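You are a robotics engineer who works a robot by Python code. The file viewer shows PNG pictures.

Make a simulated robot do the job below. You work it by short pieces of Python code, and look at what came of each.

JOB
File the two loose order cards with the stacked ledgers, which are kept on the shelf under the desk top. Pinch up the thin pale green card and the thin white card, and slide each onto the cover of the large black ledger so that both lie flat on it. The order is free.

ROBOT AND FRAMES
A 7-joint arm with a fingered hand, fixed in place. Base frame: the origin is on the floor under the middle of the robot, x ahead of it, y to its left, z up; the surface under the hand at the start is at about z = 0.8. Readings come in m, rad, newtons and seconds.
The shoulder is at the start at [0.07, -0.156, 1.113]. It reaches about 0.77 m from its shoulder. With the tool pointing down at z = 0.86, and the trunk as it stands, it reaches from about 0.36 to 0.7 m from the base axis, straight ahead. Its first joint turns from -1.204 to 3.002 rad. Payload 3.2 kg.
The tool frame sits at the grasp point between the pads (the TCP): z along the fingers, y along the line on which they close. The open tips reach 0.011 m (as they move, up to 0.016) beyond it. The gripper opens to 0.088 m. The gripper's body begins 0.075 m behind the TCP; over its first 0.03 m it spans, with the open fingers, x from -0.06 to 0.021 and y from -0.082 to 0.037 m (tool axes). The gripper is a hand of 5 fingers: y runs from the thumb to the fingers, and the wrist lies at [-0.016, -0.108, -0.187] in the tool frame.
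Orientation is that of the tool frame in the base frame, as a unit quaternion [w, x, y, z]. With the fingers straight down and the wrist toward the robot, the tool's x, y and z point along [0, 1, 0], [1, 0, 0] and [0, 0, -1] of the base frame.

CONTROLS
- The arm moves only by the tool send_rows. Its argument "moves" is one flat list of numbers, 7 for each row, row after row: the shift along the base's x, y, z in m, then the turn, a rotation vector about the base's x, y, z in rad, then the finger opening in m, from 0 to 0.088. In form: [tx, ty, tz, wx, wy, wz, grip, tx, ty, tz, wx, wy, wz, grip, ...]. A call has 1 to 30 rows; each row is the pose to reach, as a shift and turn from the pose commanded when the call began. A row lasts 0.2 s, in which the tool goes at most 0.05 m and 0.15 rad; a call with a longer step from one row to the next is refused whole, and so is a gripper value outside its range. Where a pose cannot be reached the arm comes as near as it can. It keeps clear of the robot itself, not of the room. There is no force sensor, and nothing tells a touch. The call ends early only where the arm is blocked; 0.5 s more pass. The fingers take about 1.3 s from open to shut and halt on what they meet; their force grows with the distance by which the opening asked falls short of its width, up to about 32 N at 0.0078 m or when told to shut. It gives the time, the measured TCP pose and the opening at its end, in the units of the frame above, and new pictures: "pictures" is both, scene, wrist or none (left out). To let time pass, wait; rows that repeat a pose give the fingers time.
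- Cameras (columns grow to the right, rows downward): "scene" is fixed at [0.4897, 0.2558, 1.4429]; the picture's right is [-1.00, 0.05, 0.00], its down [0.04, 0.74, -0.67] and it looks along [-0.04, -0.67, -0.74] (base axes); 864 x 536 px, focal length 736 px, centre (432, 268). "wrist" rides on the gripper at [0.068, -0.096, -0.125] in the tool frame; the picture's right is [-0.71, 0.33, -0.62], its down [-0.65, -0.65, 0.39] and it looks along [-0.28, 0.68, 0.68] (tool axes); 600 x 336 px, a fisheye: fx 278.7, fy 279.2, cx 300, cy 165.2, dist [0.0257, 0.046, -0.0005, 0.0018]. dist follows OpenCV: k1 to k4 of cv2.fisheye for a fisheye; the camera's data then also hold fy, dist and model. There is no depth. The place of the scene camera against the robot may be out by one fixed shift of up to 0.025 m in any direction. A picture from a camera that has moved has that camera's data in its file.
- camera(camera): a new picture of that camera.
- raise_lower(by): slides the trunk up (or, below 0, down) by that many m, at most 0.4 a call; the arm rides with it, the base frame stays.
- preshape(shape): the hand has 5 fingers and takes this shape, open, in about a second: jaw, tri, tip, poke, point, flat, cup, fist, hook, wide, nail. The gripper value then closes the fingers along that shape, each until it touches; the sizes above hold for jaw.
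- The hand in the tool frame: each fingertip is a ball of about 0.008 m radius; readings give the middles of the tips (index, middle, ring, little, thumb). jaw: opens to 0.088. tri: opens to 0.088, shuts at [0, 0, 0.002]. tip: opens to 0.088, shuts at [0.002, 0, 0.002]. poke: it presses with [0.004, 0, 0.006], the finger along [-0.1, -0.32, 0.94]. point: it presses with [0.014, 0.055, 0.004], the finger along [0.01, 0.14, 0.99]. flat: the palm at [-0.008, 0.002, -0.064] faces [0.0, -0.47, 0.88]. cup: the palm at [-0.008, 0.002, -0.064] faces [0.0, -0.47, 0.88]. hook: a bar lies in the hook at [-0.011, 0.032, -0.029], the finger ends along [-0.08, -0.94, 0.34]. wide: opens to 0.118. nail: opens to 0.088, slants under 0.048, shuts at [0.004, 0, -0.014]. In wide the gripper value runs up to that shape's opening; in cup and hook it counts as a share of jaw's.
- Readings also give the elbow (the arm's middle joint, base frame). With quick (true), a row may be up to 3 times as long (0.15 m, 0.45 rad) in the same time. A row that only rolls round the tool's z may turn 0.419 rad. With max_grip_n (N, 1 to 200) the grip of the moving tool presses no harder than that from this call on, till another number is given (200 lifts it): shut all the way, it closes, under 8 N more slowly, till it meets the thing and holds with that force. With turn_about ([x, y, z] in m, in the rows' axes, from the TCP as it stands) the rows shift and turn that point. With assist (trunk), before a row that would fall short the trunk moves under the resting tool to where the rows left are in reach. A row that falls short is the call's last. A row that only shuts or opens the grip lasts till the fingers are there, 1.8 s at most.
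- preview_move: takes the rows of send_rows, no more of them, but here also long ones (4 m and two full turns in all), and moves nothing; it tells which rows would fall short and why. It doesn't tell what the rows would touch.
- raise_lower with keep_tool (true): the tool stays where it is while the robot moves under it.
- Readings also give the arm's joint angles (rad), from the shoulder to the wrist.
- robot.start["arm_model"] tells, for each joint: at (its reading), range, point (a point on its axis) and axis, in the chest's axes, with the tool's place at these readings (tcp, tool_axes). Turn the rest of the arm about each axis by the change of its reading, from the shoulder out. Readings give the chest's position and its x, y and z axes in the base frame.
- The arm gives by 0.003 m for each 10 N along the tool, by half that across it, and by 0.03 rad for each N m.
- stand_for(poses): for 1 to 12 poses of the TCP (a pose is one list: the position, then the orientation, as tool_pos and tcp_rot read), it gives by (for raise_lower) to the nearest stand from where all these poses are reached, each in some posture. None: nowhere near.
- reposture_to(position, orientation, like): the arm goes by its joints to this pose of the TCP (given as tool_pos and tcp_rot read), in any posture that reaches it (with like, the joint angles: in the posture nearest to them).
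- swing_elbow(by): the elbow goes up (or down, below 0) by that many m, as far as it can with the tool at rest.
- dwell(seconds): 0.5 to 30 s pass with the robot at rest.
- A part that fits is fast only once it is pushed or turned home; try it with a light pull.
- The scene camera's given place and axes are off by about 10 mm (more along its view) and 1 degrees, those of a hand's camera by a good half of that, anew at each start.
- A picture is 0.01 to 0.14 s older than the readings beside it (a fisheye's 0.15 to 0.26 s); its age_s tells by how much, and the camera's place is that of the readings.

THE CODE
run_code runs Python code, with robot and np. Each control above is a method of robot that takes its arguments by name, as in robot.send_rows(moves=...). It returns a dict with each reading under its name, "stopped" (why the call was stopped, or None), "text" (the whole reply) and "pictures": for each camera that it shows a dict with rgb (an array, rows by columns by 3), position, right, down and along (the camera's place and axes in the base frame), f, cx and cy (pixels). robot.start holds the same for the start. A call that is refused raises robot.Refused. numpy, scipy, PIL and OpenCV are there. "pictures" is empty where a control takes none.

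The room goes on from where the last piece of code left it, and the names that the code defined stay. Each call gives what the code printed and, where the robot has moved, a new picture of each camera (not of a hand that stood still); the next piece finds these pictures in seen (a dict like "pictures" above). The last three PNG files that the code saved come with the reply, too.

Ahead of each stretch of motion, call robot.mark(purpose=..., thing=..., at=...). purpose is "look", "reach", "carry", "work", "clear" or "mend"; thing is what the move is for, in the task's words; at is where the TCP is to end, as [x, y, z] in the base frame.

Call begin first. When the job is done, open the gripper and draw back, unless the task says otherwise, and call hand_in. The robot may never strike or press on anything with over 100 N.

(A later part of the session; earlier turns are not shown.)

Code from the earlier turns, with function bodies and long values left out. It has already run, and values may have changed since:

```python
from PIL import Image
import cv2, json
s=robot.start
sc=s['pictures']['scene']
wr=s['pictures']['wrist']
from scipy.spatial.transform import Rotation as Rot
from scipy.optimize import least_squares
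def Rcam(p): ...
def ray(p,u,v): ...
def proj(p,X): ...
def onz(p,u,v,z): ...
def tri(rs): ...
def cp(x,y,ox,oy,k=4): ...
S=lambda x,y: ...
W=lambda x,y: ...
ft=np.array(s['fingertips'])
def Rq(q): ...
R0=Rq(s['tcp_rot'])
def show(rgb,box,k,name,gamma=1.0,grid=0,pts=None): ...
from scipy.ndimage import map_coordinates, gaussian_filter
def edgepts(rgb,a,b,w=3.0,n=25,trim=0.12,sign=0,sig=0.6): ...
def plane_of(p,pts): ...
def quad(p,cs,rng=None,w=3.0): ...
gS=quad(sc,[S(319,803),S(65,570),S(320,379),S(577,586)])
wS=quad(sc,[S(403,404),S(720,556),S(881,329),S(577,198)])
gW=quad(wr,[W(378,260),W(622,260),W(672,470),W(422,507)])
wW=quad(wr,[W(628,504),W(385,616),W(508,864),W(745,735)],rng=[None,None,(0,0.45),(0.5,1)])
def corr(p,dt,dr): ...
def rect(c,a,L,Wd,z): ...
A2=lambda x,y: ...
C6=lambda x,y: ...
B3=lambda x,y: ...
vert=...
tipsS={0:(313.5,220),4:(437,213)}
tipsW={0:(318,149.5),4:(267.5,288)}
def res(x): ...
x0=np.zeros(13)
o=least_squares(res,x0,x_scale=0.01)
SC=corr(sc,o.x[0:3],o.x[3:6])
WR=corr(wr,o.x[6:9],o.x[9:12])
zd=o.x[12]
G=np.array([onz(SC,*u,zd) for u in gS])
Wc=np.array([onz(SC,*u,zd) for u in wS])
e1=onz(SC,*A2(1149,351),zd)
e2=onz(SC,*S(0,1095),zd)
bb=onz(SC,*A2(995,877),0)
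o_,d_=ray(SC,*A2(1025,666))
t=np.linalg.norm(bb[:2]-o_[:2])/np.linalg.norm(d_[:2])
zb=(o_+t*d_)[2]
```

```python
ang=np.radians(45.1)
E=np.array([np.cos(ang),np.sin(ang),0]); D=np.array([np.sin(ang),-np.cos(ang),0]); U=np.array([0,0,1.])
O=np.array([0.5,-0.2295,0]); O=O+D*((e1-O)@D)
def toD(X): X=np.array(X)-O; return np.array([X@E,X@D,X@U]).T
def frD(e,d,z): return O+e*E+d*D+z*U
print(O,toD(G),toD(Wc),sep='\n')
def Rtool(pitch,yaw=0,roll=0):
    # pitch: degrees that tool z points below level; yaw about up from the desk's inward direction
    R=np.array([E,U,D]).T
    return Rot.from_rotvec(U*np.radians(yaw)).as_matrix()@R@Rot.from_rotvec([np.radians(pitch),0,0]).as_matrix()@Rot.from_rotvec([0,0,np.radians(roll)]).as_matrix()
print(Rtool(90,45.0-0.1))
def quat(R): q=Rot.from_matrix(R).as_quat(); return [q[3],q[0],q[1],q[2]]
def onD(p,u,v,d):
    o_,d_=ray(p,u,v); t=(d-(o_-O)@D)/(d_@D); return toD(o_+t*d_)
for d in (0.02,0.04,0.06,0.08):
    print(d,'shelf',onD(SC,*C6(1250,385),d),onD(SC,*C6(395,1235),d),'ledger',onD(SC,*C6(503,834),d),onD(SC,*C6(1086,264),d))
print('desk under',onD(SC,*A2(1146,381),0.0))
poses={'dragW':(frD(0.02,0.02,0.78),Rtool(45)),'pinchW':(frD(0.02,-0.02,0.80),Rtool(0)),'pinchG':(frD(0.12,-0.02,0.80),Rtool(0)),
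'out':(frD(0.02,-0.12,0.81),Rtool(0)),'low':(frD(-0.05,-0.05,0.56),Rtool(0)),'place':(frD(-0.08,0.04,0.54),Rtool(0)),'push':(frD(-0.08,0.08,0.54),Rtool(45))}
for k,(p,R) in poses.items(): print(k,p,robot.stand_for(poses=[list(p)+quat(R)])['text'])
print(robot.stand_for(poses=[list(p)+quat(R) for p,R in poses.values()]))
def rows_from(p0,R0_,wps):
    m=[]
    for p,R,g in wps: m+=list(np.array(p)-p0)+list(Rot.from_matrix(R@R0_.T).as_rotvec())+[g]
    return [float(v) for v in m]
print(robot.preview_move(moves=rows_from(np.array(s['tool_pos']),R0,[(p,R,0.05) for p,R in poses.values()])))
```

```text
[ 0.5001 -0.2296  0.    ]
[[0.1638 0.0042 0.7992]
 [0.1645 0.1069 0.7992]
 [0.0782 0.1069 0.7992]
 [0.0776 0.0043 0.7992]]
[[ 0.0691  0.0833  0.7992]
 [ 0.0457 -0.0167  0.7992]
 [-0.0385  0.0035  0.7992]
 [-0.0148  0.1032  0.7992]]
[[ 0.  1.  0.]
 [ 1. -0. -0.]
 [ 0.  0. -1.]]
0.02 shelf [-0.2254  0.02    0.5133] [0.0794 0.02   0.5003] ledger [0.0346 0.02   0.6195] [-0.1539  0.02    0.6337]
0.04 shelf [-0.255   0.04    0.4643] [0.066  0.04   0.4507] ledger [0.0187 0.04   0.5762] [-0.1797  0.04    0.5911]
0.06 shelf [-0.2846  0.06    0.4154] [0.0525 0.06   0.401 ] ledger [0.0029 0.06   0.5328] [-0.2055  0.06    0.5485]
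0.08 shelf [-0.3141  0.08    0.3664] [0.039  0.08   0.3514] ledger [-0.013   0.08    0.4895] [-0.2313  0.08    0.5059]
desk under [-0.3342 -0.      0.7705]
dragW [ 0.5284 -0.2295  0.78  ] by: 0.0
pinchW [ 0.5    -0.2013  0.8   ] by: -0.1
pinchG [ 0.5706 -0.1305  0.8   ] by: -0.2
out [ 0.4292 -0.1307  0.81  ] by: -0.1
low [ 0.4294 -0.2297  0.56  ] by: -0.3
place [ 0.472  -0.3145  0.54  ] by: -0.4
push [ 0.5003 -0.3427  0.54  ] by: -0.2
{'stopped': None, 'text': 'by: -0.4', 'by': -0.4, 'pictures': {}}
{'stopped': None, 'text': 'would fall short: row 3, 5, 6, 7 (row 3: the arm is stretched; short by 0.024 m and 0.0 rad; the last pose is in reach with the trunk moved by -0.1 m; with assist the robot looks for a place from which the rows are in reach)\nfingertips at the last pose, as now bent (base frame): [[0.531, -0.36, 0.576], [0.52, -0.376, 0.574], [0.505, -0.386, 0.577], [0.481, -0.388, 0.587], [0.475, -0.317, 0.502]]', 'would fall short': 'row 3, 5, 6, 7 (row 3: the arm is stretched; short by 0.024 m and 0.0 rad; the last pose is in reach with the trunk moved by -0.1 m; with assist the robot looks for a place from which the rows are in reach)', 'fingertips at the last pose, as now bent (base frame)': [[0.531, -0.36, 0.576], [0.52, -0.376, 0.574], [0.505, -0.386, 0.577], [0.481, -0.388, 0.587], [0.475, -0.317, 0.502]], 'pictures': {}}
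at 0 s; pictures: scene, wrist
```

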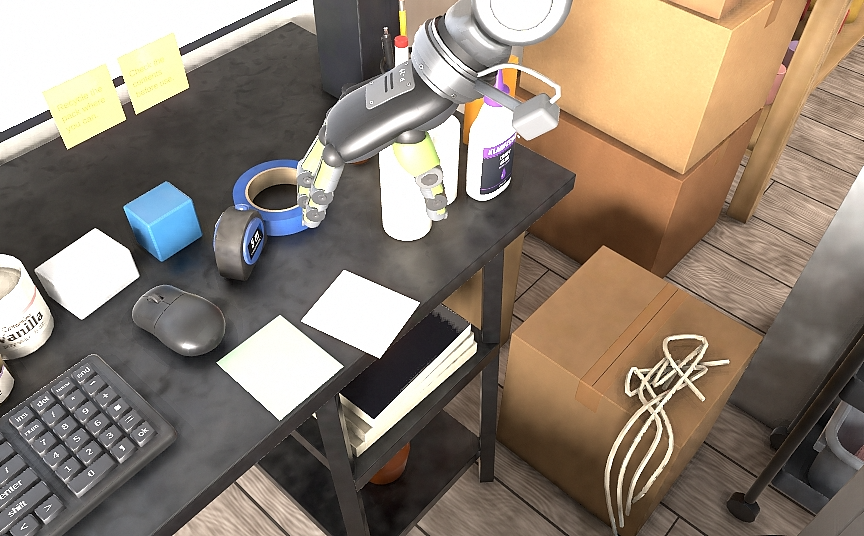

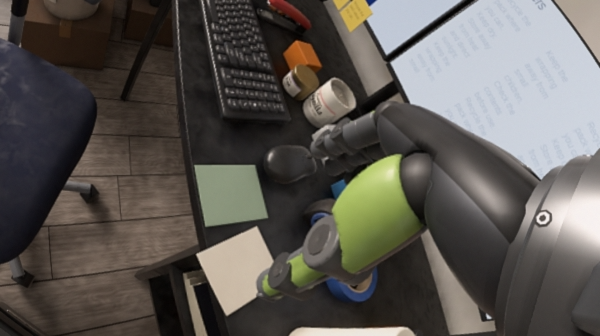

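```python
am=s['arm_model']; q0=np.array(am['at']); lim=np.array(am['range']); PT=np.array(am['point']); AX=np.array(am['axis']); AX/=np.linalg.norm(AX,axis=1)[:,None]
TC=np.array(am['tcp']); TA=np.array(am['tool_axes']).T
def fk(q,cz):
    R=np.eye(3);t=np.zeros(3);pts=[]
    for i in range(7):
        pts.append(R@PT[i]+t)
        Ri=Rot.from_rotvec(AX[i]*(q[i]-q0[i])).as_matrix()
        t=t+R@(PT[i]-Ri@PT[i]); R=R@Ri
    c=np.array([0,0,cz])
    return R@TC+t+c,R@TA,np.array(pts)+c
def ik(p,R,cz,qi,wreg=0.002):
    def f(q):
        a,b,_=fk(q,cz); return np.r_[(a-p)*3,Rot.from_matrix(b@R.T).as_rotvec(),wreg*(q-qi)]
    o=least_squares(f,np.clip(qi,lim[:,0]+1e-3,lim[:,1]-1e-3),bounds=(lim[:,0],lim[:,1])); return o.x,np.linalg.norm(o.fun[:6])
def follow(wps,q,p,R,cz,n=8):
    out=[]
    for name,p1,R1,cz1 in wps:
        rv=Rot.from_matrix(R1@R.T).as_rotvec()
        for k in range(1,n+1):
            f=k/n; q,err=ik(p+(p1-p)*f,Rot.from_rotvec(rv*f).as_matrix()@R,cz+(cz1-cz)*f,q)
        p,R,cz=p1,R1,cz1
        pts=fk(q,cz)[2]; print(name,q.round(2),round(err,4),'elbow',pts[3].round(2),'wrist',pts[5].round(2))
    return q
for cz in (0.91,0.81,0.71):
    print(cz)
    czl=min(cz,0.71)
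    follow([('pre',frD(0.02,-0.02,0.9),Rtool(50),1.1125)]+[(k,p,R,cz if p[2]>0.7 else czl) for k,(p,R) in poses.items()],q0,np.array(s['tool_pos']),R0,1.1125)
```

```text
0.91
pre [ 2.39 -0.4   0.15  2.13  1.23  1.1  -0.12] 0.0 elbow [ 0.24 -0.05  1.26] wrist [ 0.35 -0.07  0.97]
dragW [ 2.6  -0.36  0.08  2.15  1.19  1.02 -0.26] 0.0 elbow [ 0.21 -0.06  1.09] wrist [ 0.37 -0.09  0.84]
pinchW [ 2.05 -0.4   0.01  1.91  1.14  2.01 -0.03] 0.0191 elbow [ 0.29 -0.06  0.99] wrist [ 0.36 -0.08  0.7 ]
pinchG [ 1.92 -0.4   0.09  1.5   1.01  2.   -0.38] 0.0 elbow [ 0.29 -0.05  0.96] wrist [ 0.43 -0.01  0.69]
out [ 2.38 -0.4   0.34  2.21  1.24  2.01 -0.11] 0.1991 elbow [ 0.24 -0.05  1.06] wrist [ 0.3  -0.03  0.76]
low [ 1.94 -0.4  -0.06  2.06  1.26  2.01  0.25] 0.108 elbow [ 0.29 -0.06  0.77] wrist [ 0.3  -0.12  0.47]
place [ 1.7  -0.32 -0.33  1.83  1.18  1.94  0.31] 0.0 elbow [ 0.31 -0.09  0.72] wrist [ 0.33 -0.19  0.43]
push [ 2.38 -0.26 -0.28  2.22  0.75  1.03  0.15] 0.0 elbow [ 0.26 -0.1   0.87] wrist [ 0.34 -0.21  0.6 ]
0.81
pre [ 2.39 -0.4   0.15  2.13  1.23  1.1  -0.12] 0.0 elbow [ 0.24 -0.05  1.26] wrist [ 0.35 -0.07  0.97]
dragW [ 2.94 -0.26  0.13  2.19  1.3   0.91 -0.6 ] 0.0 elbow [ 0.14 -0.09  1.04] wrist [ 0.37 -0.09  0.84]
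pinchW [ 2.46 -0.4   0.11  2.13  1.09  1.89 -0.15] 0.0 elbow [ 0.23 -0.05  0.97] wrist [ 0.36 -0.08  0.69]
pinchG [ 2.3  -0.4   0.18  1.73  1.02  1.88 -0.45] 0.0 elbow [ 0.26 -0.05  0.94] wrist [ 0.43 -0.01  0.69]
out [ 2.72 -0.4   0.49  2.33  1.28  2.01 -0.25] 0.0522 elbow [ 0.18 -0.04  1.  ] wrist [ 0.29 -0.01  0.72]
low [ 1.94 -0.4  -0.06  2.06  1.26  2.01  0.25] 0.108 elbow [ 0.29 -0.06  0.77] wrist [ 0.3  -0.12  0.47]
place [ 1.7  -0.32 -0.33  1.83  1.18  1.94  0.31] 0.0 elbow [ 0.31 -0.09  0.72] wrist [ 0.33 -0.19  0.43]
push [ 2.38 -0.26 -0.28  2.22  0.75  1.03  0.15] 0.0 elbow [ 0.26 -0.1   0.87] wrist [ 0.34 -0.21  0.6 ]
0.71
pre [ 2.39 -0.4   0.15  2.13  1.23  1.1  -0.12] 0.0 elbow [ 0.24 -0.05  1.26] wrist [ 0.35 -0.07  0.97]
dragW [ 2.97  0.5   0.46  2.08  1.09  1.41 -1.2 ] 0.0 elbow [ 0.13 -0.26  0.93] wrist [ 0.37 -0.09  0.84]
pinchW [ 2.74  0.12  0.3   2.23  0.62  1.99 -0.64] 0.0 elbow [ 0.19 -0.18  0.93] wrist [ 0.36 -0.08  0.69]
pinchG [ 2.51 -0.05  0.42  1.81  0.68  1.92 -0.79] 0.0 elbow [ 0.24 -0.13  0.9 ] wrist [ 0.43 -0.01  0.69]
out [ 2.97 -0.14  0.57  2.38  1.07  2.01 -0.58] 0.0047 elbow [ 0.13 -0.11  0.95] wrist [ 0.29 -0.01  0.7 ]
low [ 1.94 -0.4  -0.06  2.06  1.26  2.01  0.25] 0.108 elbow [ 0.29 -0.06  0.77] wrist [ 0.3  -0.12  0.47]
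place [ 1.7  -0.32 -0.33  1.83  1.18  1.94  0.31] 0.0 elbow [ 0.31 -0.09  0.72] wrist [ 0.33 -0.19  0.43]
push [ 2.38 -0.26 -0.28  2.22  0.75  1.03  0.15] 0.0 elbow [ 0.26 -0.1   0.87] wrist [ 0.34 -0.21  0.6 ]
at 0 s; pictures: none, as the robot has not moved
```

```python
rng=np.random.default_rng(0)
def family(p,R,cz,n=40):
    sols=[]
    for i in range(n):
        qi=lim[:,0]+(lim[:,1]-lim[:,0])*rng.random(7)
        q,err=ik(p,R,cz,qi,1e-4)
        if err<2e-3: sols.append(q)
    return sols
for nm,p,R,cz in [('pinchW',frD(0.02,-0.02,0.8),Rtool(0,15),0.81),('pinchW',frD(0.02,-0.02,0.8),Rtool(0,15),0.66),('low',frD(-0.08,-0.05,0.57),Rtool(0,15),0.66),('low',frD(-0.08,-0.05,0.57),Rtool(0,15),0.5)]:
    print(nm,cz)
    so=family(p,R,cz,30)
    so.sort(key=lambda q:fk(q,cz)[2][3][2])
    for q in so:
        print('  ',q.round(2),'m',round(min((q-lim[:,0]).min(),(lim[:,1]-q).min()),2),'elbow',fk(q,cz)[2][3].round(2))
```

```text
pinchW 0.81
   [ 0.19  0.91  2.57  2.27  1.83 -1.33  1.52] m 0.0 elbow [ 0.12 -0.34  0.65]
   [ 0.19  0.91  2.57  2.27  1.83 -1.33  1.52] m 0.0 elbow [ 0.12 -0.34  0.65]
   [ 0.25  0.96  2.5   2.27 -1.28  1.38 -1.61] m 0.06 elbow [ 0.13 -0.35  0.67]
   [ 0.79  1.17  1.93  2.27 -1.1   1.64 -1.51] m 0.24 elbow [ 0.16 -0.37  0.73]
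   [ 0.81  1.17  1.92  2.27 -1.09  1.65 -1.51] m 0.24 elbow [ 0.16 -0.37  0.73]
   [ 0.89  1.18  1.83  2.27 -1.07  1.67 -1.49] m 0.24 elbow [ 0.17 -0.37  0.74]
   [ 0.99  1.19  1.73  2.27 -1.05  1.7  -1.48] m 0.24 elbow [ 0.17 -0.37  0.75]
   [ 1.12  1.19  1.6   2.27 -1.01  1.73 -1.46] m 0.24 elbow [ 0.18 -0.38  0.76]
   [ 1.42  1.18  1.28  2.27 -0.94  1.82 -1.4 ] m 0.19 elbow [ 0.19 -0.37  0.79]
   [ 1.51  1.16  1.19  2.27 -0.91  1.84 -1.38] m 0.17 elbow [ 0.19 -0.37  0.79]
   [ 1.53  1.16  1.17  2.27 -0.9   1.85 -1.37] m 0.16 elbow [ 0.19 -0.37  0.79]
   [ 1.96  1.02  0.73  2.27  2.43 -1.99  1.92] m 0.01 elbow [ 0.21 -0.36  0.85]
   [ 1.99  1.    0.7   2.27 -0.69  2.01 -1.21] m 0.0 elbow [ 0.21 -0.35  0.85]
   [ 1.99  1.    0.7   2.27  2.46 -2.01  1.93] m 0.0 elbow [ 0.21 -0.35  0.85]
   [-1.15  2.14 -2.45  2.27 -0.68  2.01 -1.21] m 0.0 elbow [ 0.21 -0.35  0.85]
   [ 2.47 -0.4   0.01  2.27  0.86  1.88  0.1 ] m 0.0 elbow [ 0.23 -0.06  0.97]
   [ 2.47 -0.19  0.07  2.27  0.69  2.01 -0.04] m 0.0 elbow [ 0.24 -0.1   0.98]
pinchW 0.66
   [ 0.71  1.    2.57  2.37  2.37 -1.35  1.17] m 0.0 elbow [ 0.18 -0.36  0.57]
   [ 0.71  1.    2.57  2.37  2.37 -1.35  1.17] m 0.0 elbow [ 0.18 -0.36  0.57]
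   [ 1.07  1.18  2.2   2.37  2.48 -1.49  1.33] m 0.14 elbow [ 0.18 -0.38  0.62]
   [ 1.33  1.23  1.94  2.37 -0.61  1.54 -1.74] m 0.14 elbow [ 0.18 -0.38  0.64]
   [ 1.4   1.24  1.87  2.37 -0.59  1.55 -1.72] m 0.14 elbow [ 0.18 -0.38  0.65]
   [ 1.54  1.25  1.72  2.37  2.58 -1.57  1.45] m 0.14 elbow [ 0.17 -0.38  0.66]
   [ 1.65  1.25  1.62  2.37 -0.55  1.59 -1.67] m 0.14 elbow [ 0.17 -0.38  0.67]
   [ 1.74  1.25  1.53  2.37 -0.53  1.6  -1.64] m 0.14 elbow [ 0.17 -0.38  0.68]
   [-1.14  1.9  -1.88  2.37  2.66 -1.64  1.56] m 0.01 elbow [ 0.17 -0.38  0.7 ]
   [ 2.16  1.21  1.1   2.37  2.7  -1.66  1.61] m 0.14 elbow [ 0.17 -0.38  0.71]
   [ 2.36  1.17  0.89  2.37  2.75 -1.69  1.67] m 0.11 elbow [ 0.17 -0.37  0.73]
   [ 2.42  1.15  0.84  2.37 -0.37  1.7  -1.44] m 0.14 elbow [ 0.16 -0.37  0.74]
   [ 2.56  1.08  0.69  2.37  2.84 -1.73  1.78] m 0.03 elbow [ 0.16 -0.36  0.76]
   [-0.57  2.07 -2.47  2.37  2.84 -1.73  1.78] m 0.02 elbow [ 0.16 -0.36  0.76]
   [ 2.88  0.72  0.35  2.37 -0.01  1.78 -1.02] m 0.08 elbow [ 0.14 -0.31  0.84]
   [ 2.97  0.5   0.25  2.37  0.16  1.77 -0.82] m 0.0 elbow [ 0.13 -0.27  0.87]
   [ 2.97  0.5   0.25  2.37  0.16  1.77 -0.82] m 0.0 elbow [ 0.13 -0.27  0.87]
   [ 2.97  0.5   0.25  2.37  0.16  1.77 -0.82] m 0.0 elbow [ 0.13 -0.27  0.87]
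low 0.66
   [ 2.72  1.86 -0.41  2.38 -1.48  1.68 -1.26] m 0.13 elbow [ 0.06 -0.39  0.58]
   [-0.27  1.36  2.57  2.38 -1.43  1.75 -1.25] m 0.0 elbow [ 0.07 -0.39  0.59]
   [-0.27  1.36  2.57  2.38  1.71 -1.75  1.89] m 0.0 elbow [ 0.07 -0.39  0.59]
   [-0.07  1.4   2.36  2.38  1.75 -1.8   1.9 ] m 0.13 elbow [ 0.09 -0.4   0.6 ]
   [ 0.41  1.45  1.87  2.38  1.79 -1.87  1.91] m 0.13 elbow [ 0.1  -0.4   0.61]
   [ 0.77  1.45  1.5   2.38  1.82 -1.91  1.92] m 0.1 elbow [ 0.11 -0.4   0.62]
   [ 0.82  1.45  1.45  2.38 -1.32  1.91 -1.22] m 0.09 elbow [ 0.11 -0.4   0.62]
   [ 0.97  1.45  1.31  2.38 -1.3   1.93 -1.21] m 0.08 elbow [ 0.11 -0.4   0.62]
   [ 1.02  1.44  1.26  2.38  1.84 -1.93  1.93] m 0.07 elbow [ 0.11 -0.4   0.62]
   [ 1.13  1.44  1.13  2.38  1.85 -1.95  1.93] m 0.06 elbow [ 0.12 -0.4   0.63]
   [ 1.52  1.4   0.74  2.38 -1.24  2.01 -1.19] m 0.0 elbow [ 0.13 -0.4   0.64]
   [ 1.52  1.4   0.74  2.38 -1.24  2.01 -1.19] m 0.0 elbow [ 0.13 -0.4   0.64]
   [ 1.52  1.4   0.74  2.38 -1.24  2.01 -1.19] m 0.0 elbow [ 0.13 -0.4   0.64]
   [ 1.52  1.4   0.74  2.38 -1.24  2.01 -1.19] m 0.0 elbow [ 0.13 -0.4   0.64]
low 0.5
at 0 s; pictures: none, as the robot has not moved
```

```python
from scipy.optimize import minimize
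def best(p,R,cz,qi=np.array([2.4,-0.2,0.1,2.1,0.9,1.7,-0.2])):
    q,err=ik(p,R,cz,qi)
    def eq(x):
        a,b,_=fk(x[:7],cz); return np.r_[(a-p)*3,Rot.from_matrix(b@R.T).as_rotvec()]
    o=minimize(lambda x:-x[7],np.r_[q,0],constraints=[{'type':'eq','fun':eq},{'type':'ineq','fun':lambda x:np.r_[x[:7]-lim[:,0]-x[7],lim[:,1]-x[:7]-x[7]]}],method='SLSQP',options={'maxiter':60})
    return o.x[7],o.x[:7]
for nm,p,pit in [('dragW',frD(0.02,0.0,0.77),40),('pinchW',frD(0.01,-0.02,0.8),0),('pinchG',frD(0.12,-0.02,0.8),0),('outW',frD(0.0,-0.11,0.81),10),('low',frD(-0.08,-0.07,0.58),10),('placeR',frD(-0.14,0.03,0.55),0),('placeL',frD(-0.04,0.03,0.55),0),('push',frD(-0.14,0.03,0.53),60)]:
    for yaw in (-10,0,15,30):
        print(nm,yaw,[ (cz,round(best(p,Rtool(pit,yaw),cz)[0],2)) for cz in ((0.86,0.78,0.70) if p[2]>0.7 else (0.78,0.70,0.62,0.54))])
def ontoolx(p,u,v,x,pos,R):
    o_,d_=ray(p,u,v); o_=R.T@(o_-pos); d_=R.T@d_; return o_+d_*(x-o_[0])/d_[0]
F6=lambda x,y:cp(x,y,260,100,6)
for nm,u,x in [('mcp',(435,340),0.015),('pip',(375,588),0.018),('dip',(335,692),0.017),('tipend',(315,765),0.009),('th ip',(1062,615),0.009),('th mcp',(1018,478),0.012),('th base',(890,215),0.01),('th end',(1062,725),0)]:
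    print(nm,ontoolx(SC,*F6(*u),x,np.array(s['tool_pos']),R0))
```

```text
dragW -10 [(0.86, np.float64(0.43)), (0.78, np.float64(0.3)), (0.7, np.float64(0.23))]
dragW 0 [(0.86, np.float64(0.29)), (0.78, np.float64(0.27)), (0.7, np.float64(0.26))]
dragW 15 [(0.86, np.float64(0.13)), (0.78, np.float64(0.11)), (0.7, np.float64(0.19))]
dragW 30 [(0.86, np.float64(0.05)), (0.78, np.float64(-0.1)), (0.7, np.float64(-0.29))]
pinchW -10 [(0.86, np.float64(0.01)), (0.78, np.float64(0.08)), (0.7, np.float64(0.16))]
pinchW 0 [(0.86, np.float64(0.02)), (0.78, np.float64(0.1)), (0.7, np.float64(0.12))]
pinchW 15 [(0.86, np.float64(0.01)), (0.78, np.float64(0.12)), (0.7, np.float64(0.1))]
pinchW 30 [(0.86, np.float64(-0.02)), (0.78, np.float64(0.09)), (0.7, np.float64(0.03))]
pinchG -10 [(0.86, np.float64(0.0)), (0.78, np.float64(0.06)), (0.7, np.float64(0.14))]
pinchG 0 [(0.86, np.float64(0.03)), (0.78, np.float64(0.11)), (0.7, np.float64(0.2))]
pinchG 15 [(0.86, np.float64(0.07)), (0.78, np.float64(0.16)), (0.7, np.float64(0.28))]
pinchG 30 [(0.86, np.float64(0.08)), (0.78, np.float64(0.2)), (0.7, np.float64(0.31))]
outW -10 [(0.86, np.float64(-0.01)), (0.78, np.float64(0.09)), (0.7, np.float64(-0.02))]
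outW 0 [(0.86, np.float64(0.01)), (0.78, np.float64(0.05)), (0.7, np.float64(-0.02))]
outW 15 [(0.86, np.float64(-0.01)), (0.78, np.float64(-0.13)), (0.7, np.float64(-0.14))]
outW 30 [(0.86, np.float64(-0.12)), (0.78, np.float64(-0.27)), (0.7, np.float64(-0.27))]
low -10 [(0.78, np.float64(-0.02)), (0.7, np.float64(0.01)), (0.62, np.float64(0.03)), (0.54, np.float64(-0.07))]
low 0 [(0.78, np.float64(-0.04)), (0.7, np.float64(-0.01)), (0.62, np.float64(-0.08)), (0.54, np.float64(-0.2))]
low 15 [(0.78, np.float64(-0.08)), (0.7, np.float64(-0.06)), (0.62, np.float64(-0.19)), (0.54, np.float64(-0.34))]
low 30 [(0.78, np.float64(-0.13)), (0.7, np.float64(-0.13)), (0.62, np.float64(-0.22)), (0.54, np.float64(-0.37))]
placeR -10 [(0.78, np.float64(0.1)), (0.7, np.float64(0.09)), (0.62, np.float64(0.11)), (0.54, np.float64(0.12))]
placeR 0 [(0.78, np.float64(0.09)), (0.7, np.float64(0.08)), (0.62, np.float64(0.09)), (0.54, np.float64(0.06))]
placeR 15 [(0.78, np.float64(0.07)), (0.7, np.float64(0.05)), (0.62, np.float64(0.05)), (0.54, np.float64(0.03))]
placeR 30 [(0.78, np.float64(0.07)), (0.7, np.float64(0.03)), (0.62, np.float64(0.01)), (0.54, np.float64(0.01))]
placeL -10 [(0.78, np.float64(0.06)), (0.7, np.float64(0.06)), (0.62, np.float64(0.08)), (0.54, np.float64(0.14))]
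placeL 0 [(0.78, np.float64(0.06)), (0.7, np.float64(0.05)), (0.62, np.float64(0.08)), (0.54, np.float64(0.16))]
placeL 15 [(0.78, np.float64(0.05)), (0.7, np.float64(0.03)), (0.62, np.float64(0.06)), (0.54, np.float64(0.14))]
placeL 30 [(0.78, np.float64(0.03)), (0.7, np.float64(0.0)), (0.62, np.float64(0.02)), (0.54, np.float64(0.09))]
push -10 [(0.78, np.float64(0.2)), (0.7, np.float64(0.07)), (0.62, np.float64(-0.02)), (0.54, np.float64(0.11))]
push 0 [(0.78, np.float64(0.14)), (0.7, np.float64(0.01)), (0.62, np.float64(-0.03)), (0.54, np.float64(-0.21))]
push 15 [(0.78, np.float64(0.12)), (0.7, np.float64(-0.02)), (0.62, np.float64(-0.05)), (0.54, np.float64(-0.14))]
push 30 [(0.78, np.float64(0.19)), (0.7, np.float64(0.05)), (0.62, np.float64(0.02)), (0.54, np.float64(-0.03))]
mcp [ 0.015   0.0264 -0.0741]
pip [ 0.018   0.038  -0.0358]
dip [ 0.017   0.0456 -0.0165]
tipend [0.009  0.0514 0.0049]
th ip [ 0.009  -0.0515 -0.0185]
th mcp [ 0.012  -0.0456 -0.0458]
th base [ 0.01   -0.0303 -0.0872]
th end [ 0.     -0.0519  0.0111]
at 0 s; pictures: none, as the robot has not moved
```

```python
def wcam(p,R):
    q=dict(wr); Rc=R@R0.T@Rcam(wr); q['position']=p+R@R0.T@(wr['position']-np.array(s['tool_pos'])); q['right'],q['down'],q['along']=Rc.T; return q
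for p,R in [(frD(0.03,0.0,0.93),Rtool(70,20)),(frD(0.03,-0.01,0.90),Rtool(60,10)),(frD(0.03,-0.01,0.86),Rtool(50,5)),(frD(0.03,0.02,0.78),Rtool(40,5))]:
    c=wcam(p,R); print(toD(c['position']),'led',[proj(c,frD(*x)).round() for x in [(0.01,0.05,0.55),(-0.19,0.05,0.55),(0.01,0.15,0.55)]],'W',[proj(c,x).round() for x in Wc],'G',[proj(c,x).round() for x in G])
path=[(frD(0.03,-0.01,0.88),Rtool(55,8)),(frD(0.03,0.02,0.775),Rtool(40,5)),(frD(0.03,-0.01,0.775),Rtool(40,5)),(frD(0.005,-0.02,0.8),Rtool(0,5)),(frD(0.0,-0.06,0.82),Rtool(5,0)),(frD(0.0,-0.10,0.81),Rtool(20,-5)),
(frD(-0.05,-0.08,0.70),Rtool(35,-8)),(frD(-0.12,-0.04,0.61),Rtool(25,-8)),(frD(-0.14,0.03,0.555),Rtool(3,-8)),(frD(-0.14,0.02,0.53),Rtool(60,-8)),(frD(-0.14,0.06,0.53),Rtool(60,-8)),
(frD(-0.08,-0.05,0.65),Rtool(50,-5)),(frD(0.05,-0.07,0.80),Rtool(45,0)),(frD(0.13,0.03,0.775),Rtool(40,0)),(frD(0.12,-0.02,0.8),Rtool(0,0)),(frD(0.1,-0.1,0.81),Rtool(15,0)),(frD(0.03,-0.08,0.7),Rtool(35,0)),(frD(-0.04,-0.04,0.61),Rtool(25,0)),(frD(-0.04,0.03,0.555),Rtool(3,0)),(frD(-0.04,0.04,0.53),Rtool(60,0))]
for dz in (0.28,0.33,0.38):
    for a,b in ((0,11),(11,20)):
        wp=path[a:b] if a==0 else [path[0]]+path[a-1:b]
        try: print(dz,a,robot.preview_move(moves=rows_from(np.array(s['tool_pos']),R0,[(p+U*dz,R,0.05) for p,R in wp]))['text'].split('\n')[0])
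        except Exception as ex: print(ex)
```

```text
[ 0.048  -0.1478  1.0158] led [array([153., 327.]), array([235., 411.]), array([191., 293.])] W [array([222., 217.]), array([174., 284.]), array([250., 340.]), array([277., 266.])] G [array([117., 168.]), array([187., 148.]), array([229., 204.]), array([168., 243.])]
[ 0.0712 -0.1651  0.9614] led [array([143., 348.]), array([246., 418.]), array([174., 304.])] W [array([216., 210.]), array([190., 284.]), array([276., 330.]), array([276., 253.])] G [array([100., 165.]), array([165., 141.]), array([218., 196.]), array([172., 241.])]
[ 0.0838 -0.1694  0.8952] led [array([135., 372.]), array([258., 435.]), array([161., 320.])] W [array([220., 197.]), array([219., 268.]), array([309., 315.]), array([283., 242.])] G [array([ 99., 139.]), array([157., 128.]), array([218., 184.]), array([189., 223.])]
[ 0.0835 -0.1431  0.7879] led [array([145., 401.]), array([304., 465.]), array([168., 336.])] W [array([266., 148.]), array([321., 182.]), array([403., 261.]), array([332., 208.])] G [array([152.,  35.]), array([187.,  78.]), array([257., 141.]), array([267., 138.])]
0.28 0 would fall short: row 1, 2, 3, 4, 5, 6, 7, 8, 9, 10, 11 (row 1: joint 1 at its end (1 is at the shoulder); short by 0.13 m and 0.768 rad; another posture of the arm reaches the last pose; with assist the robot looks for a place from which the rows are in reach)
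0.28 11 would fall short: row 1, 2, 3, 4, 5, 6, 7, 8, 9, 10, 11 (row 1: joint 1 at its end (1 is at the shoulder); short by 0.13 m and 0.768 rad; another posture of the arm reaches the last pose; with assist the robot looks for a place from which the rows are in reach)
0.33 0 would fall short: row 1, 2, 3, 4, 5, 6, 7, 8, 9, 10, 11 (row 1: joint 1 at its end (1 is at the shoulder); short by 0.195 m and 0.873 rad; another posture of the arm reaches the last pose; with assist the robot looks for a place from which the rows are in reach)
0.33 11 would fall short: row 1, 2, 3, 4, 5, 6, 7, 8, 9, 10, 11 (row 1: joint 1 at its end (1 is at the shoulder); short by 0.195 m and 0.873 rad; another posture of the arm reaches the last pose; with assist the robot looks for a place from which the rows are in reach)
0.38 0 would fall short: row 1, 2, 3, 4, 5, 6, 7, 8, 9, 10, 11 (row 1: the arm would meet the robot's body; short by 0.224 m and 0.803 rad; another posture of the arm reaches the last pose; with assist the robot looks for a place from which the rows are in reach)
0.38 11 would fall short: row 1, 2, 3, 4, 5, 6, 7, 8, 9, 10, 11 (row 1: the arm would meet the robot's body; short by 0.224 m and 0.803 rad; another posture of the arm reaches the last pose; with assist the robot looks for a place from which the rows are in reach)
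at 0 s; pictures: scene, wrist
```

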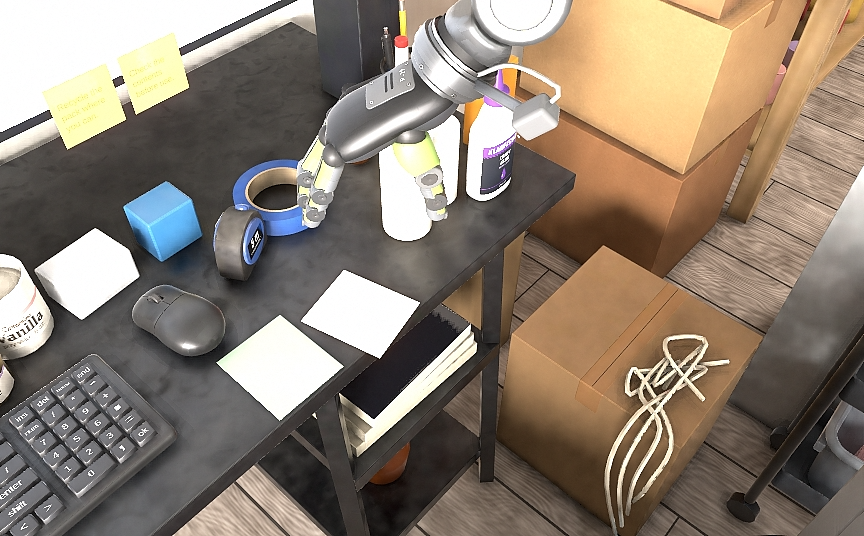

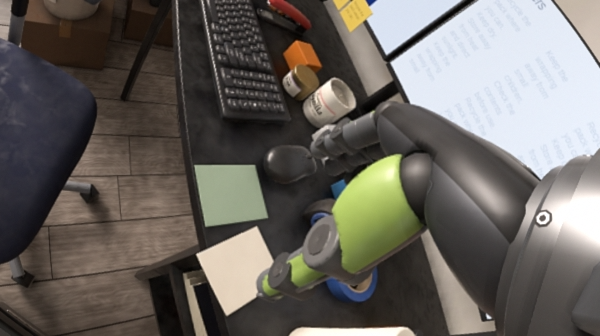

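```python
def pv(wp,p0=None,R_=None):
    p0=np.array(s['tool_pos']) if p0 is None else p0; R_=R0 if R_ is None else R_
    try: return robot.preview_move(moves=rows_from(p0,R_,[(w[0],w[1],w[2] if len(w)>2 else 0.05) for w in wp]))['text'].split('\n')[0]
    except Exception as ex: return str(ex)
print(pv(path[:3]))
for dz in (0.22,0.28,0.33,0.38):
    print(dz,pv(path[:3]+[(path[3][0]+U*0.15,Rtool(20,5))]+[(p+U*dz,R) for p,R in path[3:11]]))
    print(dz,pv(path[:3]+[(p+U*dz,R) for p,R in path[2:4]]))
```

```text
every row is in reach
0.22 would fall short: row 5, 6, 7 (row 5: the arm would meet the robot's body; short by 0.012 m and 0.052 rad; another posture of the arm reaches the last pose; with assist the robot looks for a place from which the rows are in reach)
0.22 would fall short: row 5 (row 5: the arm would meet the robot's body; short by 0.003 m and 0.052 rad; another posture of the arm reaches the last pose; with assist the robot looks for a place from which the rows are in reach)
0.28 every row is in reach
0.28 every row is in reach
0.33 every row is in reach
0.33 every row is in reach
0.38 would fall short: row 8, 9, 10 (row 8: joint 4 at its end (1 is at the shoulder); short by 0.011 m and 0.017 rad; another posture of the arm reaches the last pose; with assist the robot looks for a place from which the rows are in reach)
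0.38 every row is in reach
at 0 s; pictures: scene, wrist
```

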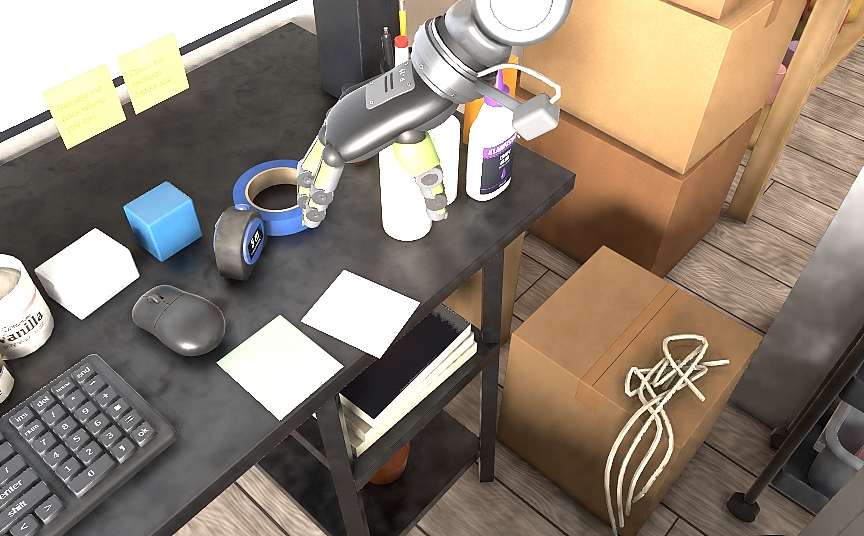

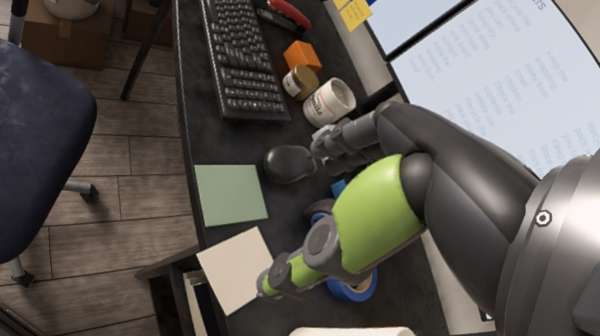

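```python
from scipy.interpolate import PchipInterpolator
CMD={'p':np.array(s['tool_pos']),'R':R0.copy(),'g':0.088}
LOG=[dict(r=s,pics=s['pictures'])]
def plan(wps,v=0.035,w=0.11,nmin=2):
    # smooth path through waypoints (p,R,g), eased at both ends
    P=[CMD['p']]+[np.array(x[0]) for x in wps]; RV=[np.zeros(3)]+[Rot.from_matrix(x[1]@CMD['R'].T).as_rotvec() for x in wps]; Gp=[CMD['g']]+[x[2] for x in wps]
    X=np.c_[np.array(P),np.array(RV),np.array(Gp)]
    ds=np.maximum.reduce([np.linalg.norm(np.diff(X[:,:3],axis=0),axis=1)/v,np.linalg.norm(np.diff(X[:,3:6],axis=0),axis=1)/w,np.abs(np.diff(X[:,6]))/0.013,np.full(len(X)-1,0.2)])
    t=np.r_[0,np.cumsum(ds)]; f=PchipInterpolator(t,X)
    n=max(nmin,int(np.ceil(t[-1]*1.15)))
    while True:
        u=np.arange(1,n+1)/n; u=0.6*u+0.4*(3*u**2-2*u**3)
        Y=f(u*t[-1]); Z=np.vstack([X[:1],Y])
        if np.linalg.norm(np.diff(Z[:,:3],axis=0),axis=1).max()<0.048 and np.linalg.norm(np.diff(Z[:,3:6],axis=0),axis=1).max()<0.145: break
        n+=1
    return [(y[:3],Rot.from_rotvec(y[3:6]).as_matrix()@CMD['R'],float(np.clip(y[6],0,0.088))) for y in Y]
def report(r):
    p=np.array(r['tool_pos']);R=Rq(r['tcp_rot'])
    print('t',r['clock'],'stopped',r['stopped'],'tcp(desk)',toD(p),'err',toD(p)-toD(CMD['p']),'rot err',Rot.from_matrix(R@CMD['R'].T).as_rotvec()@np.array([E,D,U]).T,'grip',r['gripper_width'])
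    print(' q',r['joint angles'],'elbow',r['elbow'],'chest',r['chest position'])
    print(' tips tool',r['fingertips']); print(' tips desk',toD(p+np.array(r['fingertips'])@R.T).round(4).tolist())
def send(rows,**kw):
    r=robot.send_rows(moves=rows_from(CMD['p'],CMD['R'],rows),pictures='both',**kw)
    CMD['p'],CMD['R'],CMD['g']=np.array(rows[-1][0]),rows[-1][1],rows[-1][2]
    LOG.append(dict(r=r,pics=r['pictures'])); report(r)
    if r['stopped']: print(r['text'])
    return r
def prev(rows): return pv(rows,CMD['p'],CMD['R'])
rows=plan([(frD(0.022,-0.015,0.905),Rtool(63,18),0.088)])
print(len(rows),prev(rows))
robot.mark(purpose='reach',thing='thin white card',at=[float(x) for x in frD(0.015,0.02,0.775)])
r=send(rows)
```

```text
7 every row is in reach
t 2.8 stopped None tcp(desk) [ 0.0229 -0.0159  0.9044] err [ 0.0009 -0.0009 -0.0006] rot err [ 0.0006 -0.0023 -0.0005] grip 0.0881
 q [2.578, -0.188, 0.033, 2.297, 0.649, 0.819, -0.054] elbow [0.2237, -0.1082, 1.3061] chest [0.0007, -0.0004, 1.1125]
 tips tool [[0.0084, 0.0494, -0.0011], [-0.0099, 0.0521, 0.0033], [-0.0281, 0.0511, -0.001], [-0.0454, 0.0467, -0.0196], [-0.0006, -0.0518, 0.0019]]
 tips desk [[0.0443, 0.023, 0.9277], [0.0283, 0.0328, 0.9251], [0.0101, 0.0357, 0.9285], [-0.0101, 0.0293, 0.9431], [0.0083, -0.0588, 0.8792]]
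at 3 s; pictures: scene, wrist
```

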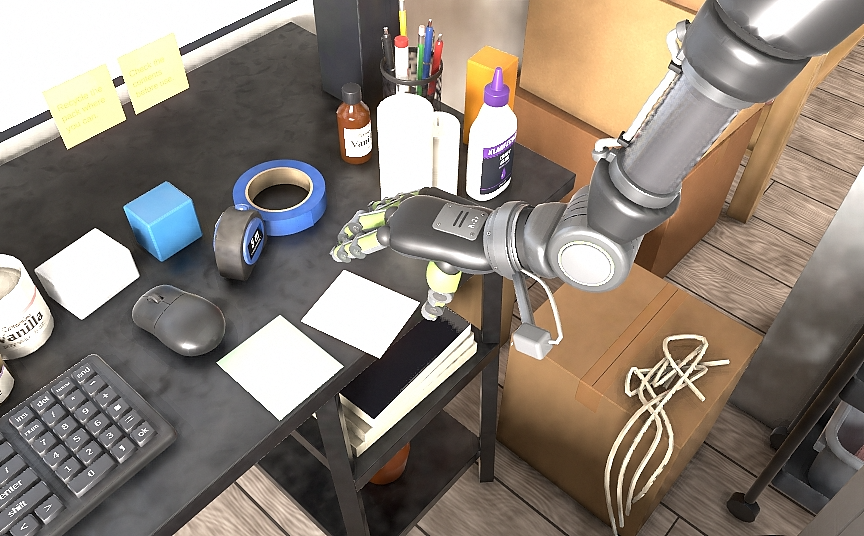

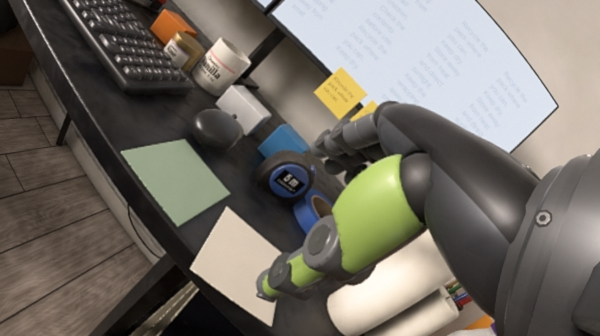

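```python
w1=seen['wrist']; s1=seen['scene']; r1=LOG[-1]['r']
def wcorr(p,r,dt,dr):
    R=Rq(r['tcp_rot']); return corr(p,R@dt,R@dr)
dtw=R0.T@o.x[6:9]; drw=R0.T@o.x[9:12]
c=wcorr(w1,r1,dtw,drw)
pts=[proj(c,x) for x in np.vstack([G,Wc])]; print(np.array(pts))
show(w1['rgb'],(90,110,330,336),5,'a.png',0.6,20,pts)
tp=np.array(r1['tool_pos'])+np.array(r1['fingertips'])@Rq(r1['tcp_rot']).T
show(s1['rgb'],(310,170,570,380),5,'b.png',1,20,[proj(SC,x) for x in tp]+[proj(SC,c['position'])])
show(w1['rgb'],(0,0,600,336),3,'c.png',0.6,50)
```

```text
[[116.22   150.144 ]
 [181.6849 137.8579]
 [227.0206 192.5131]
 [173.1018 225.7404]
 [222.6198 204.746 ]
 [183.7132 266.8301]
 [265.9931 325.8601]
 [279.9775 253.6102]]
at 3 s; pictures: a.png, b.png, c.png
```

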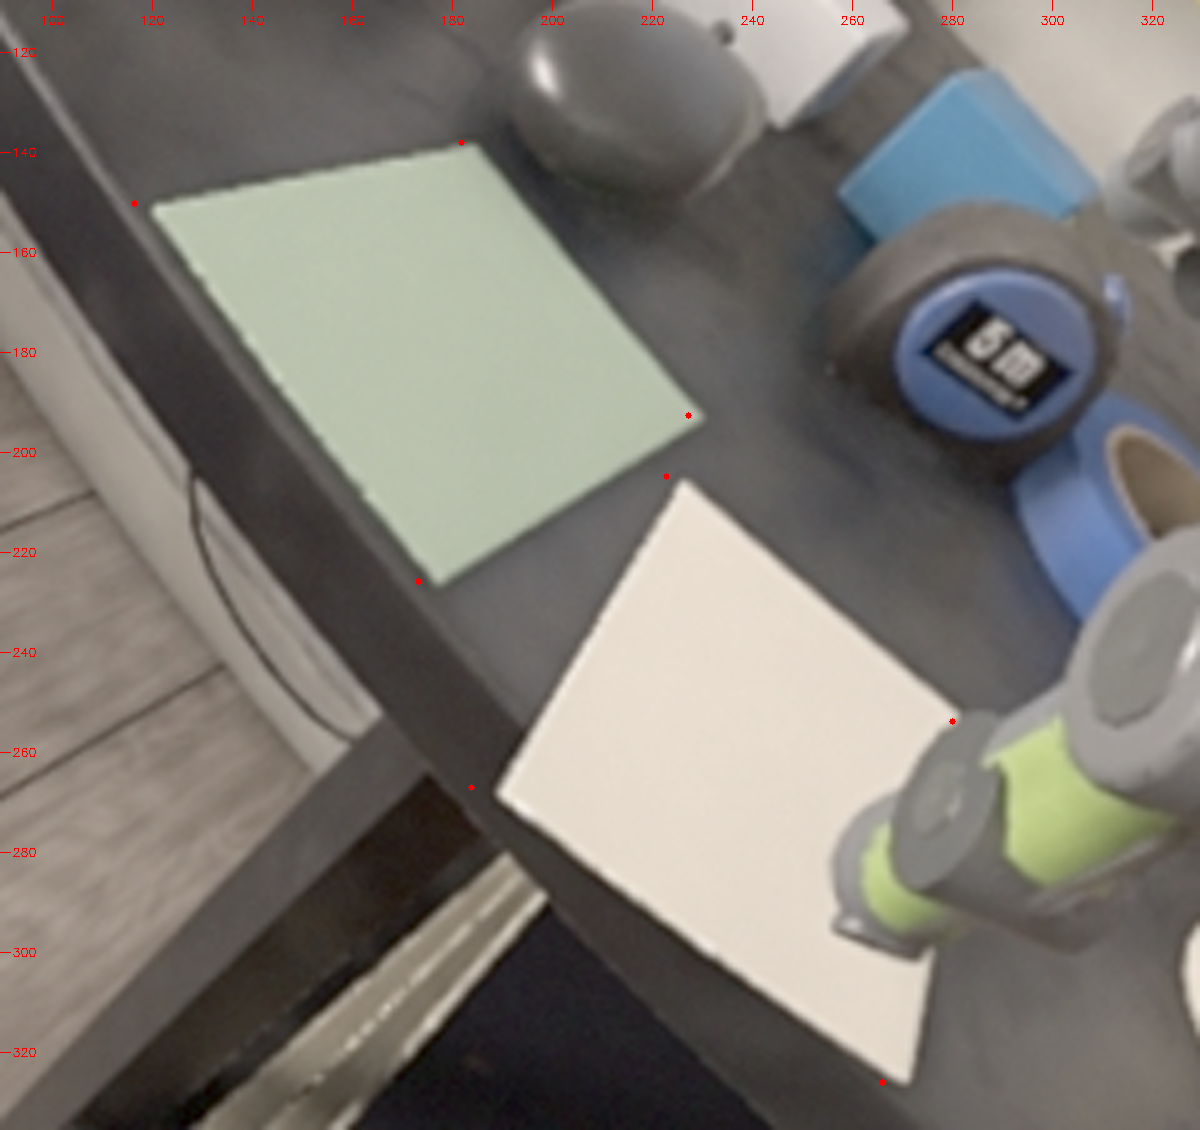

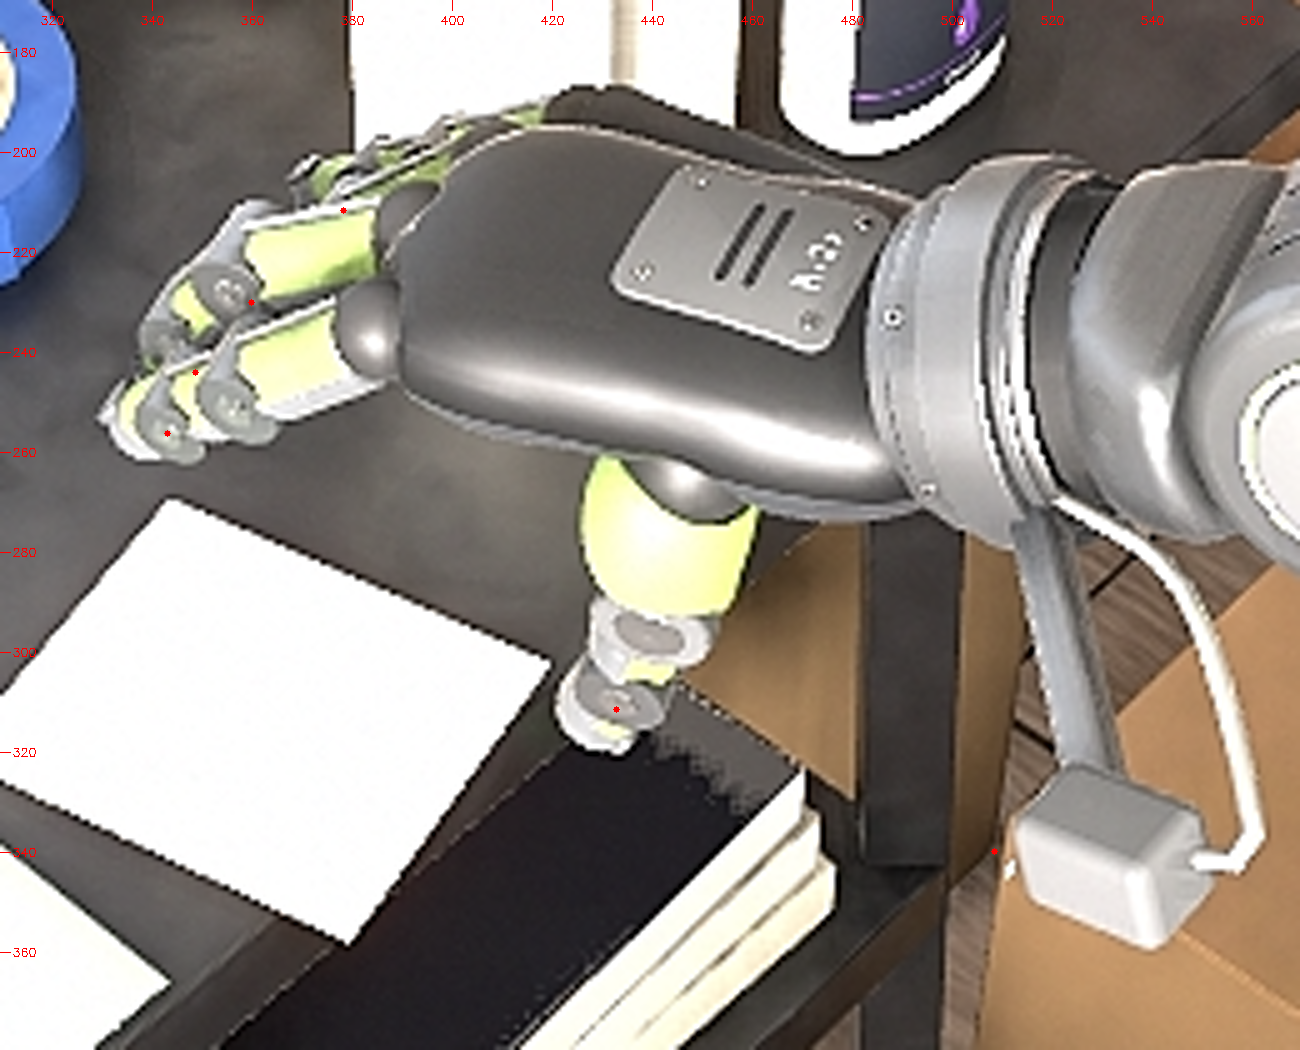

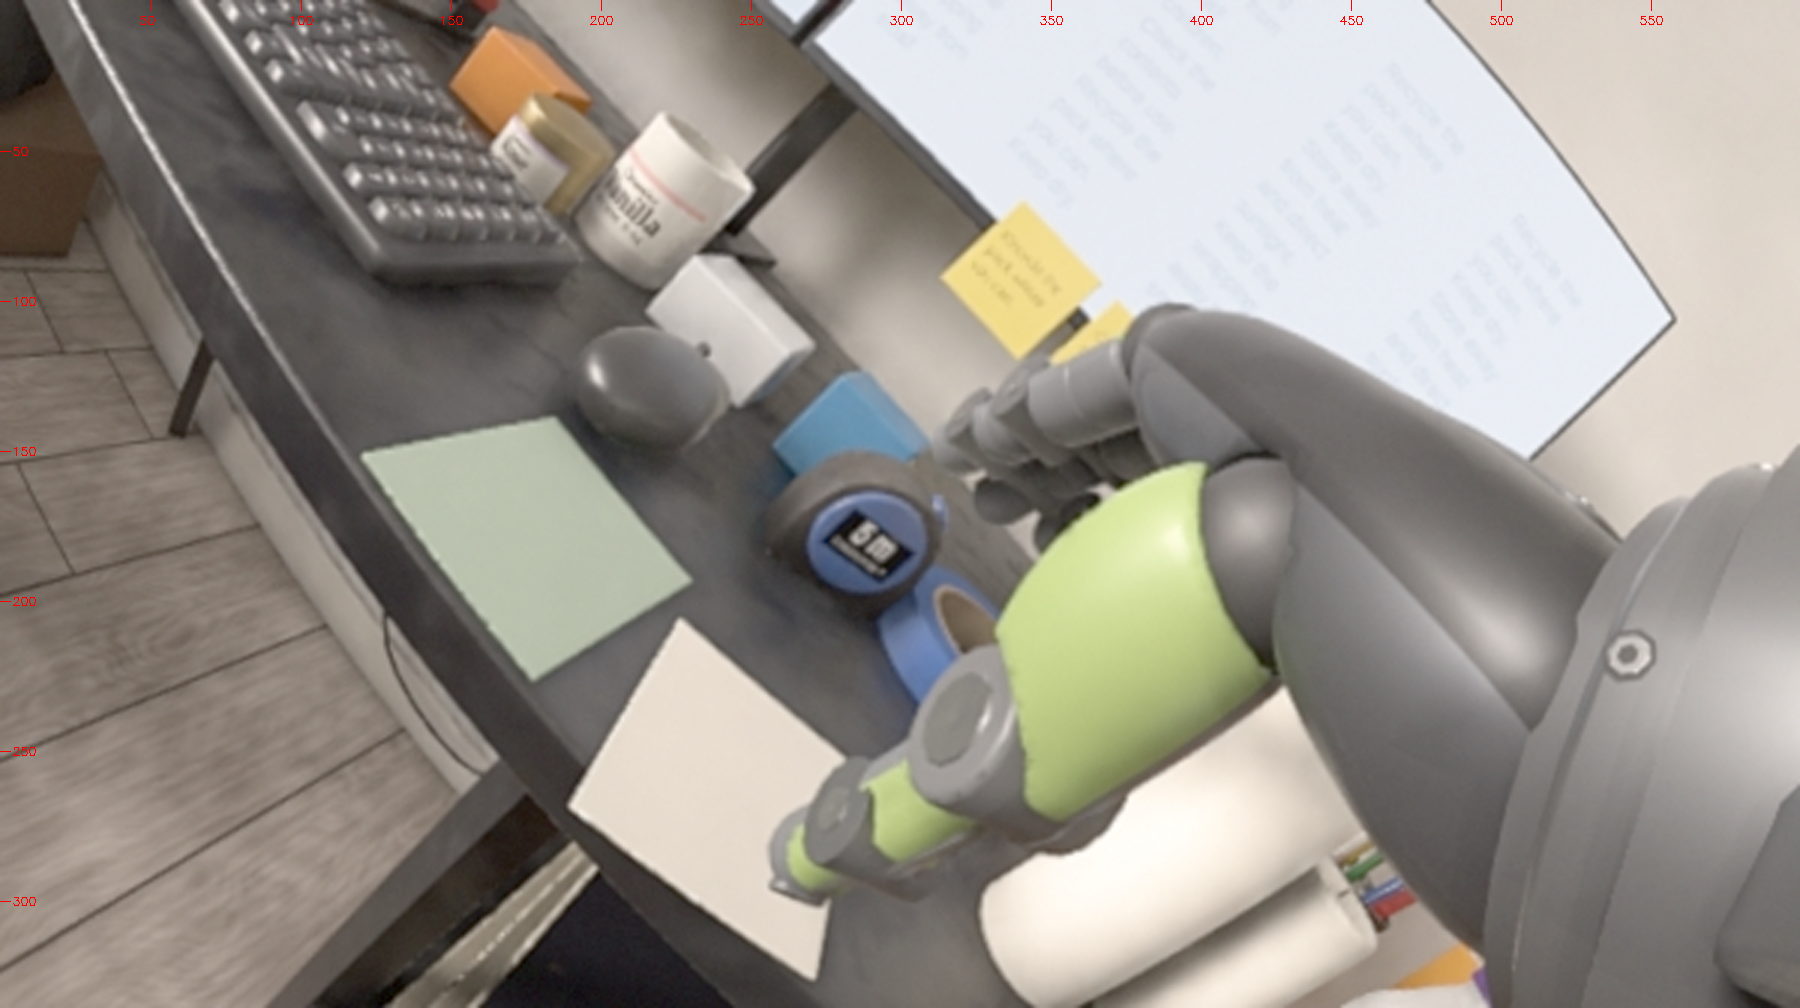

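```python
show(sc['rgb'],(350,40,480,130),10,'a.png',1,10)
show(s1['rgb'],(410,185,540,285),10,'b.png',1,10)
show(sc['rgb'],(20,20,220,330),4,'c.png',2.0,20)
```

```text
at 3 s; pictures: a.png, b.png, c.png
```

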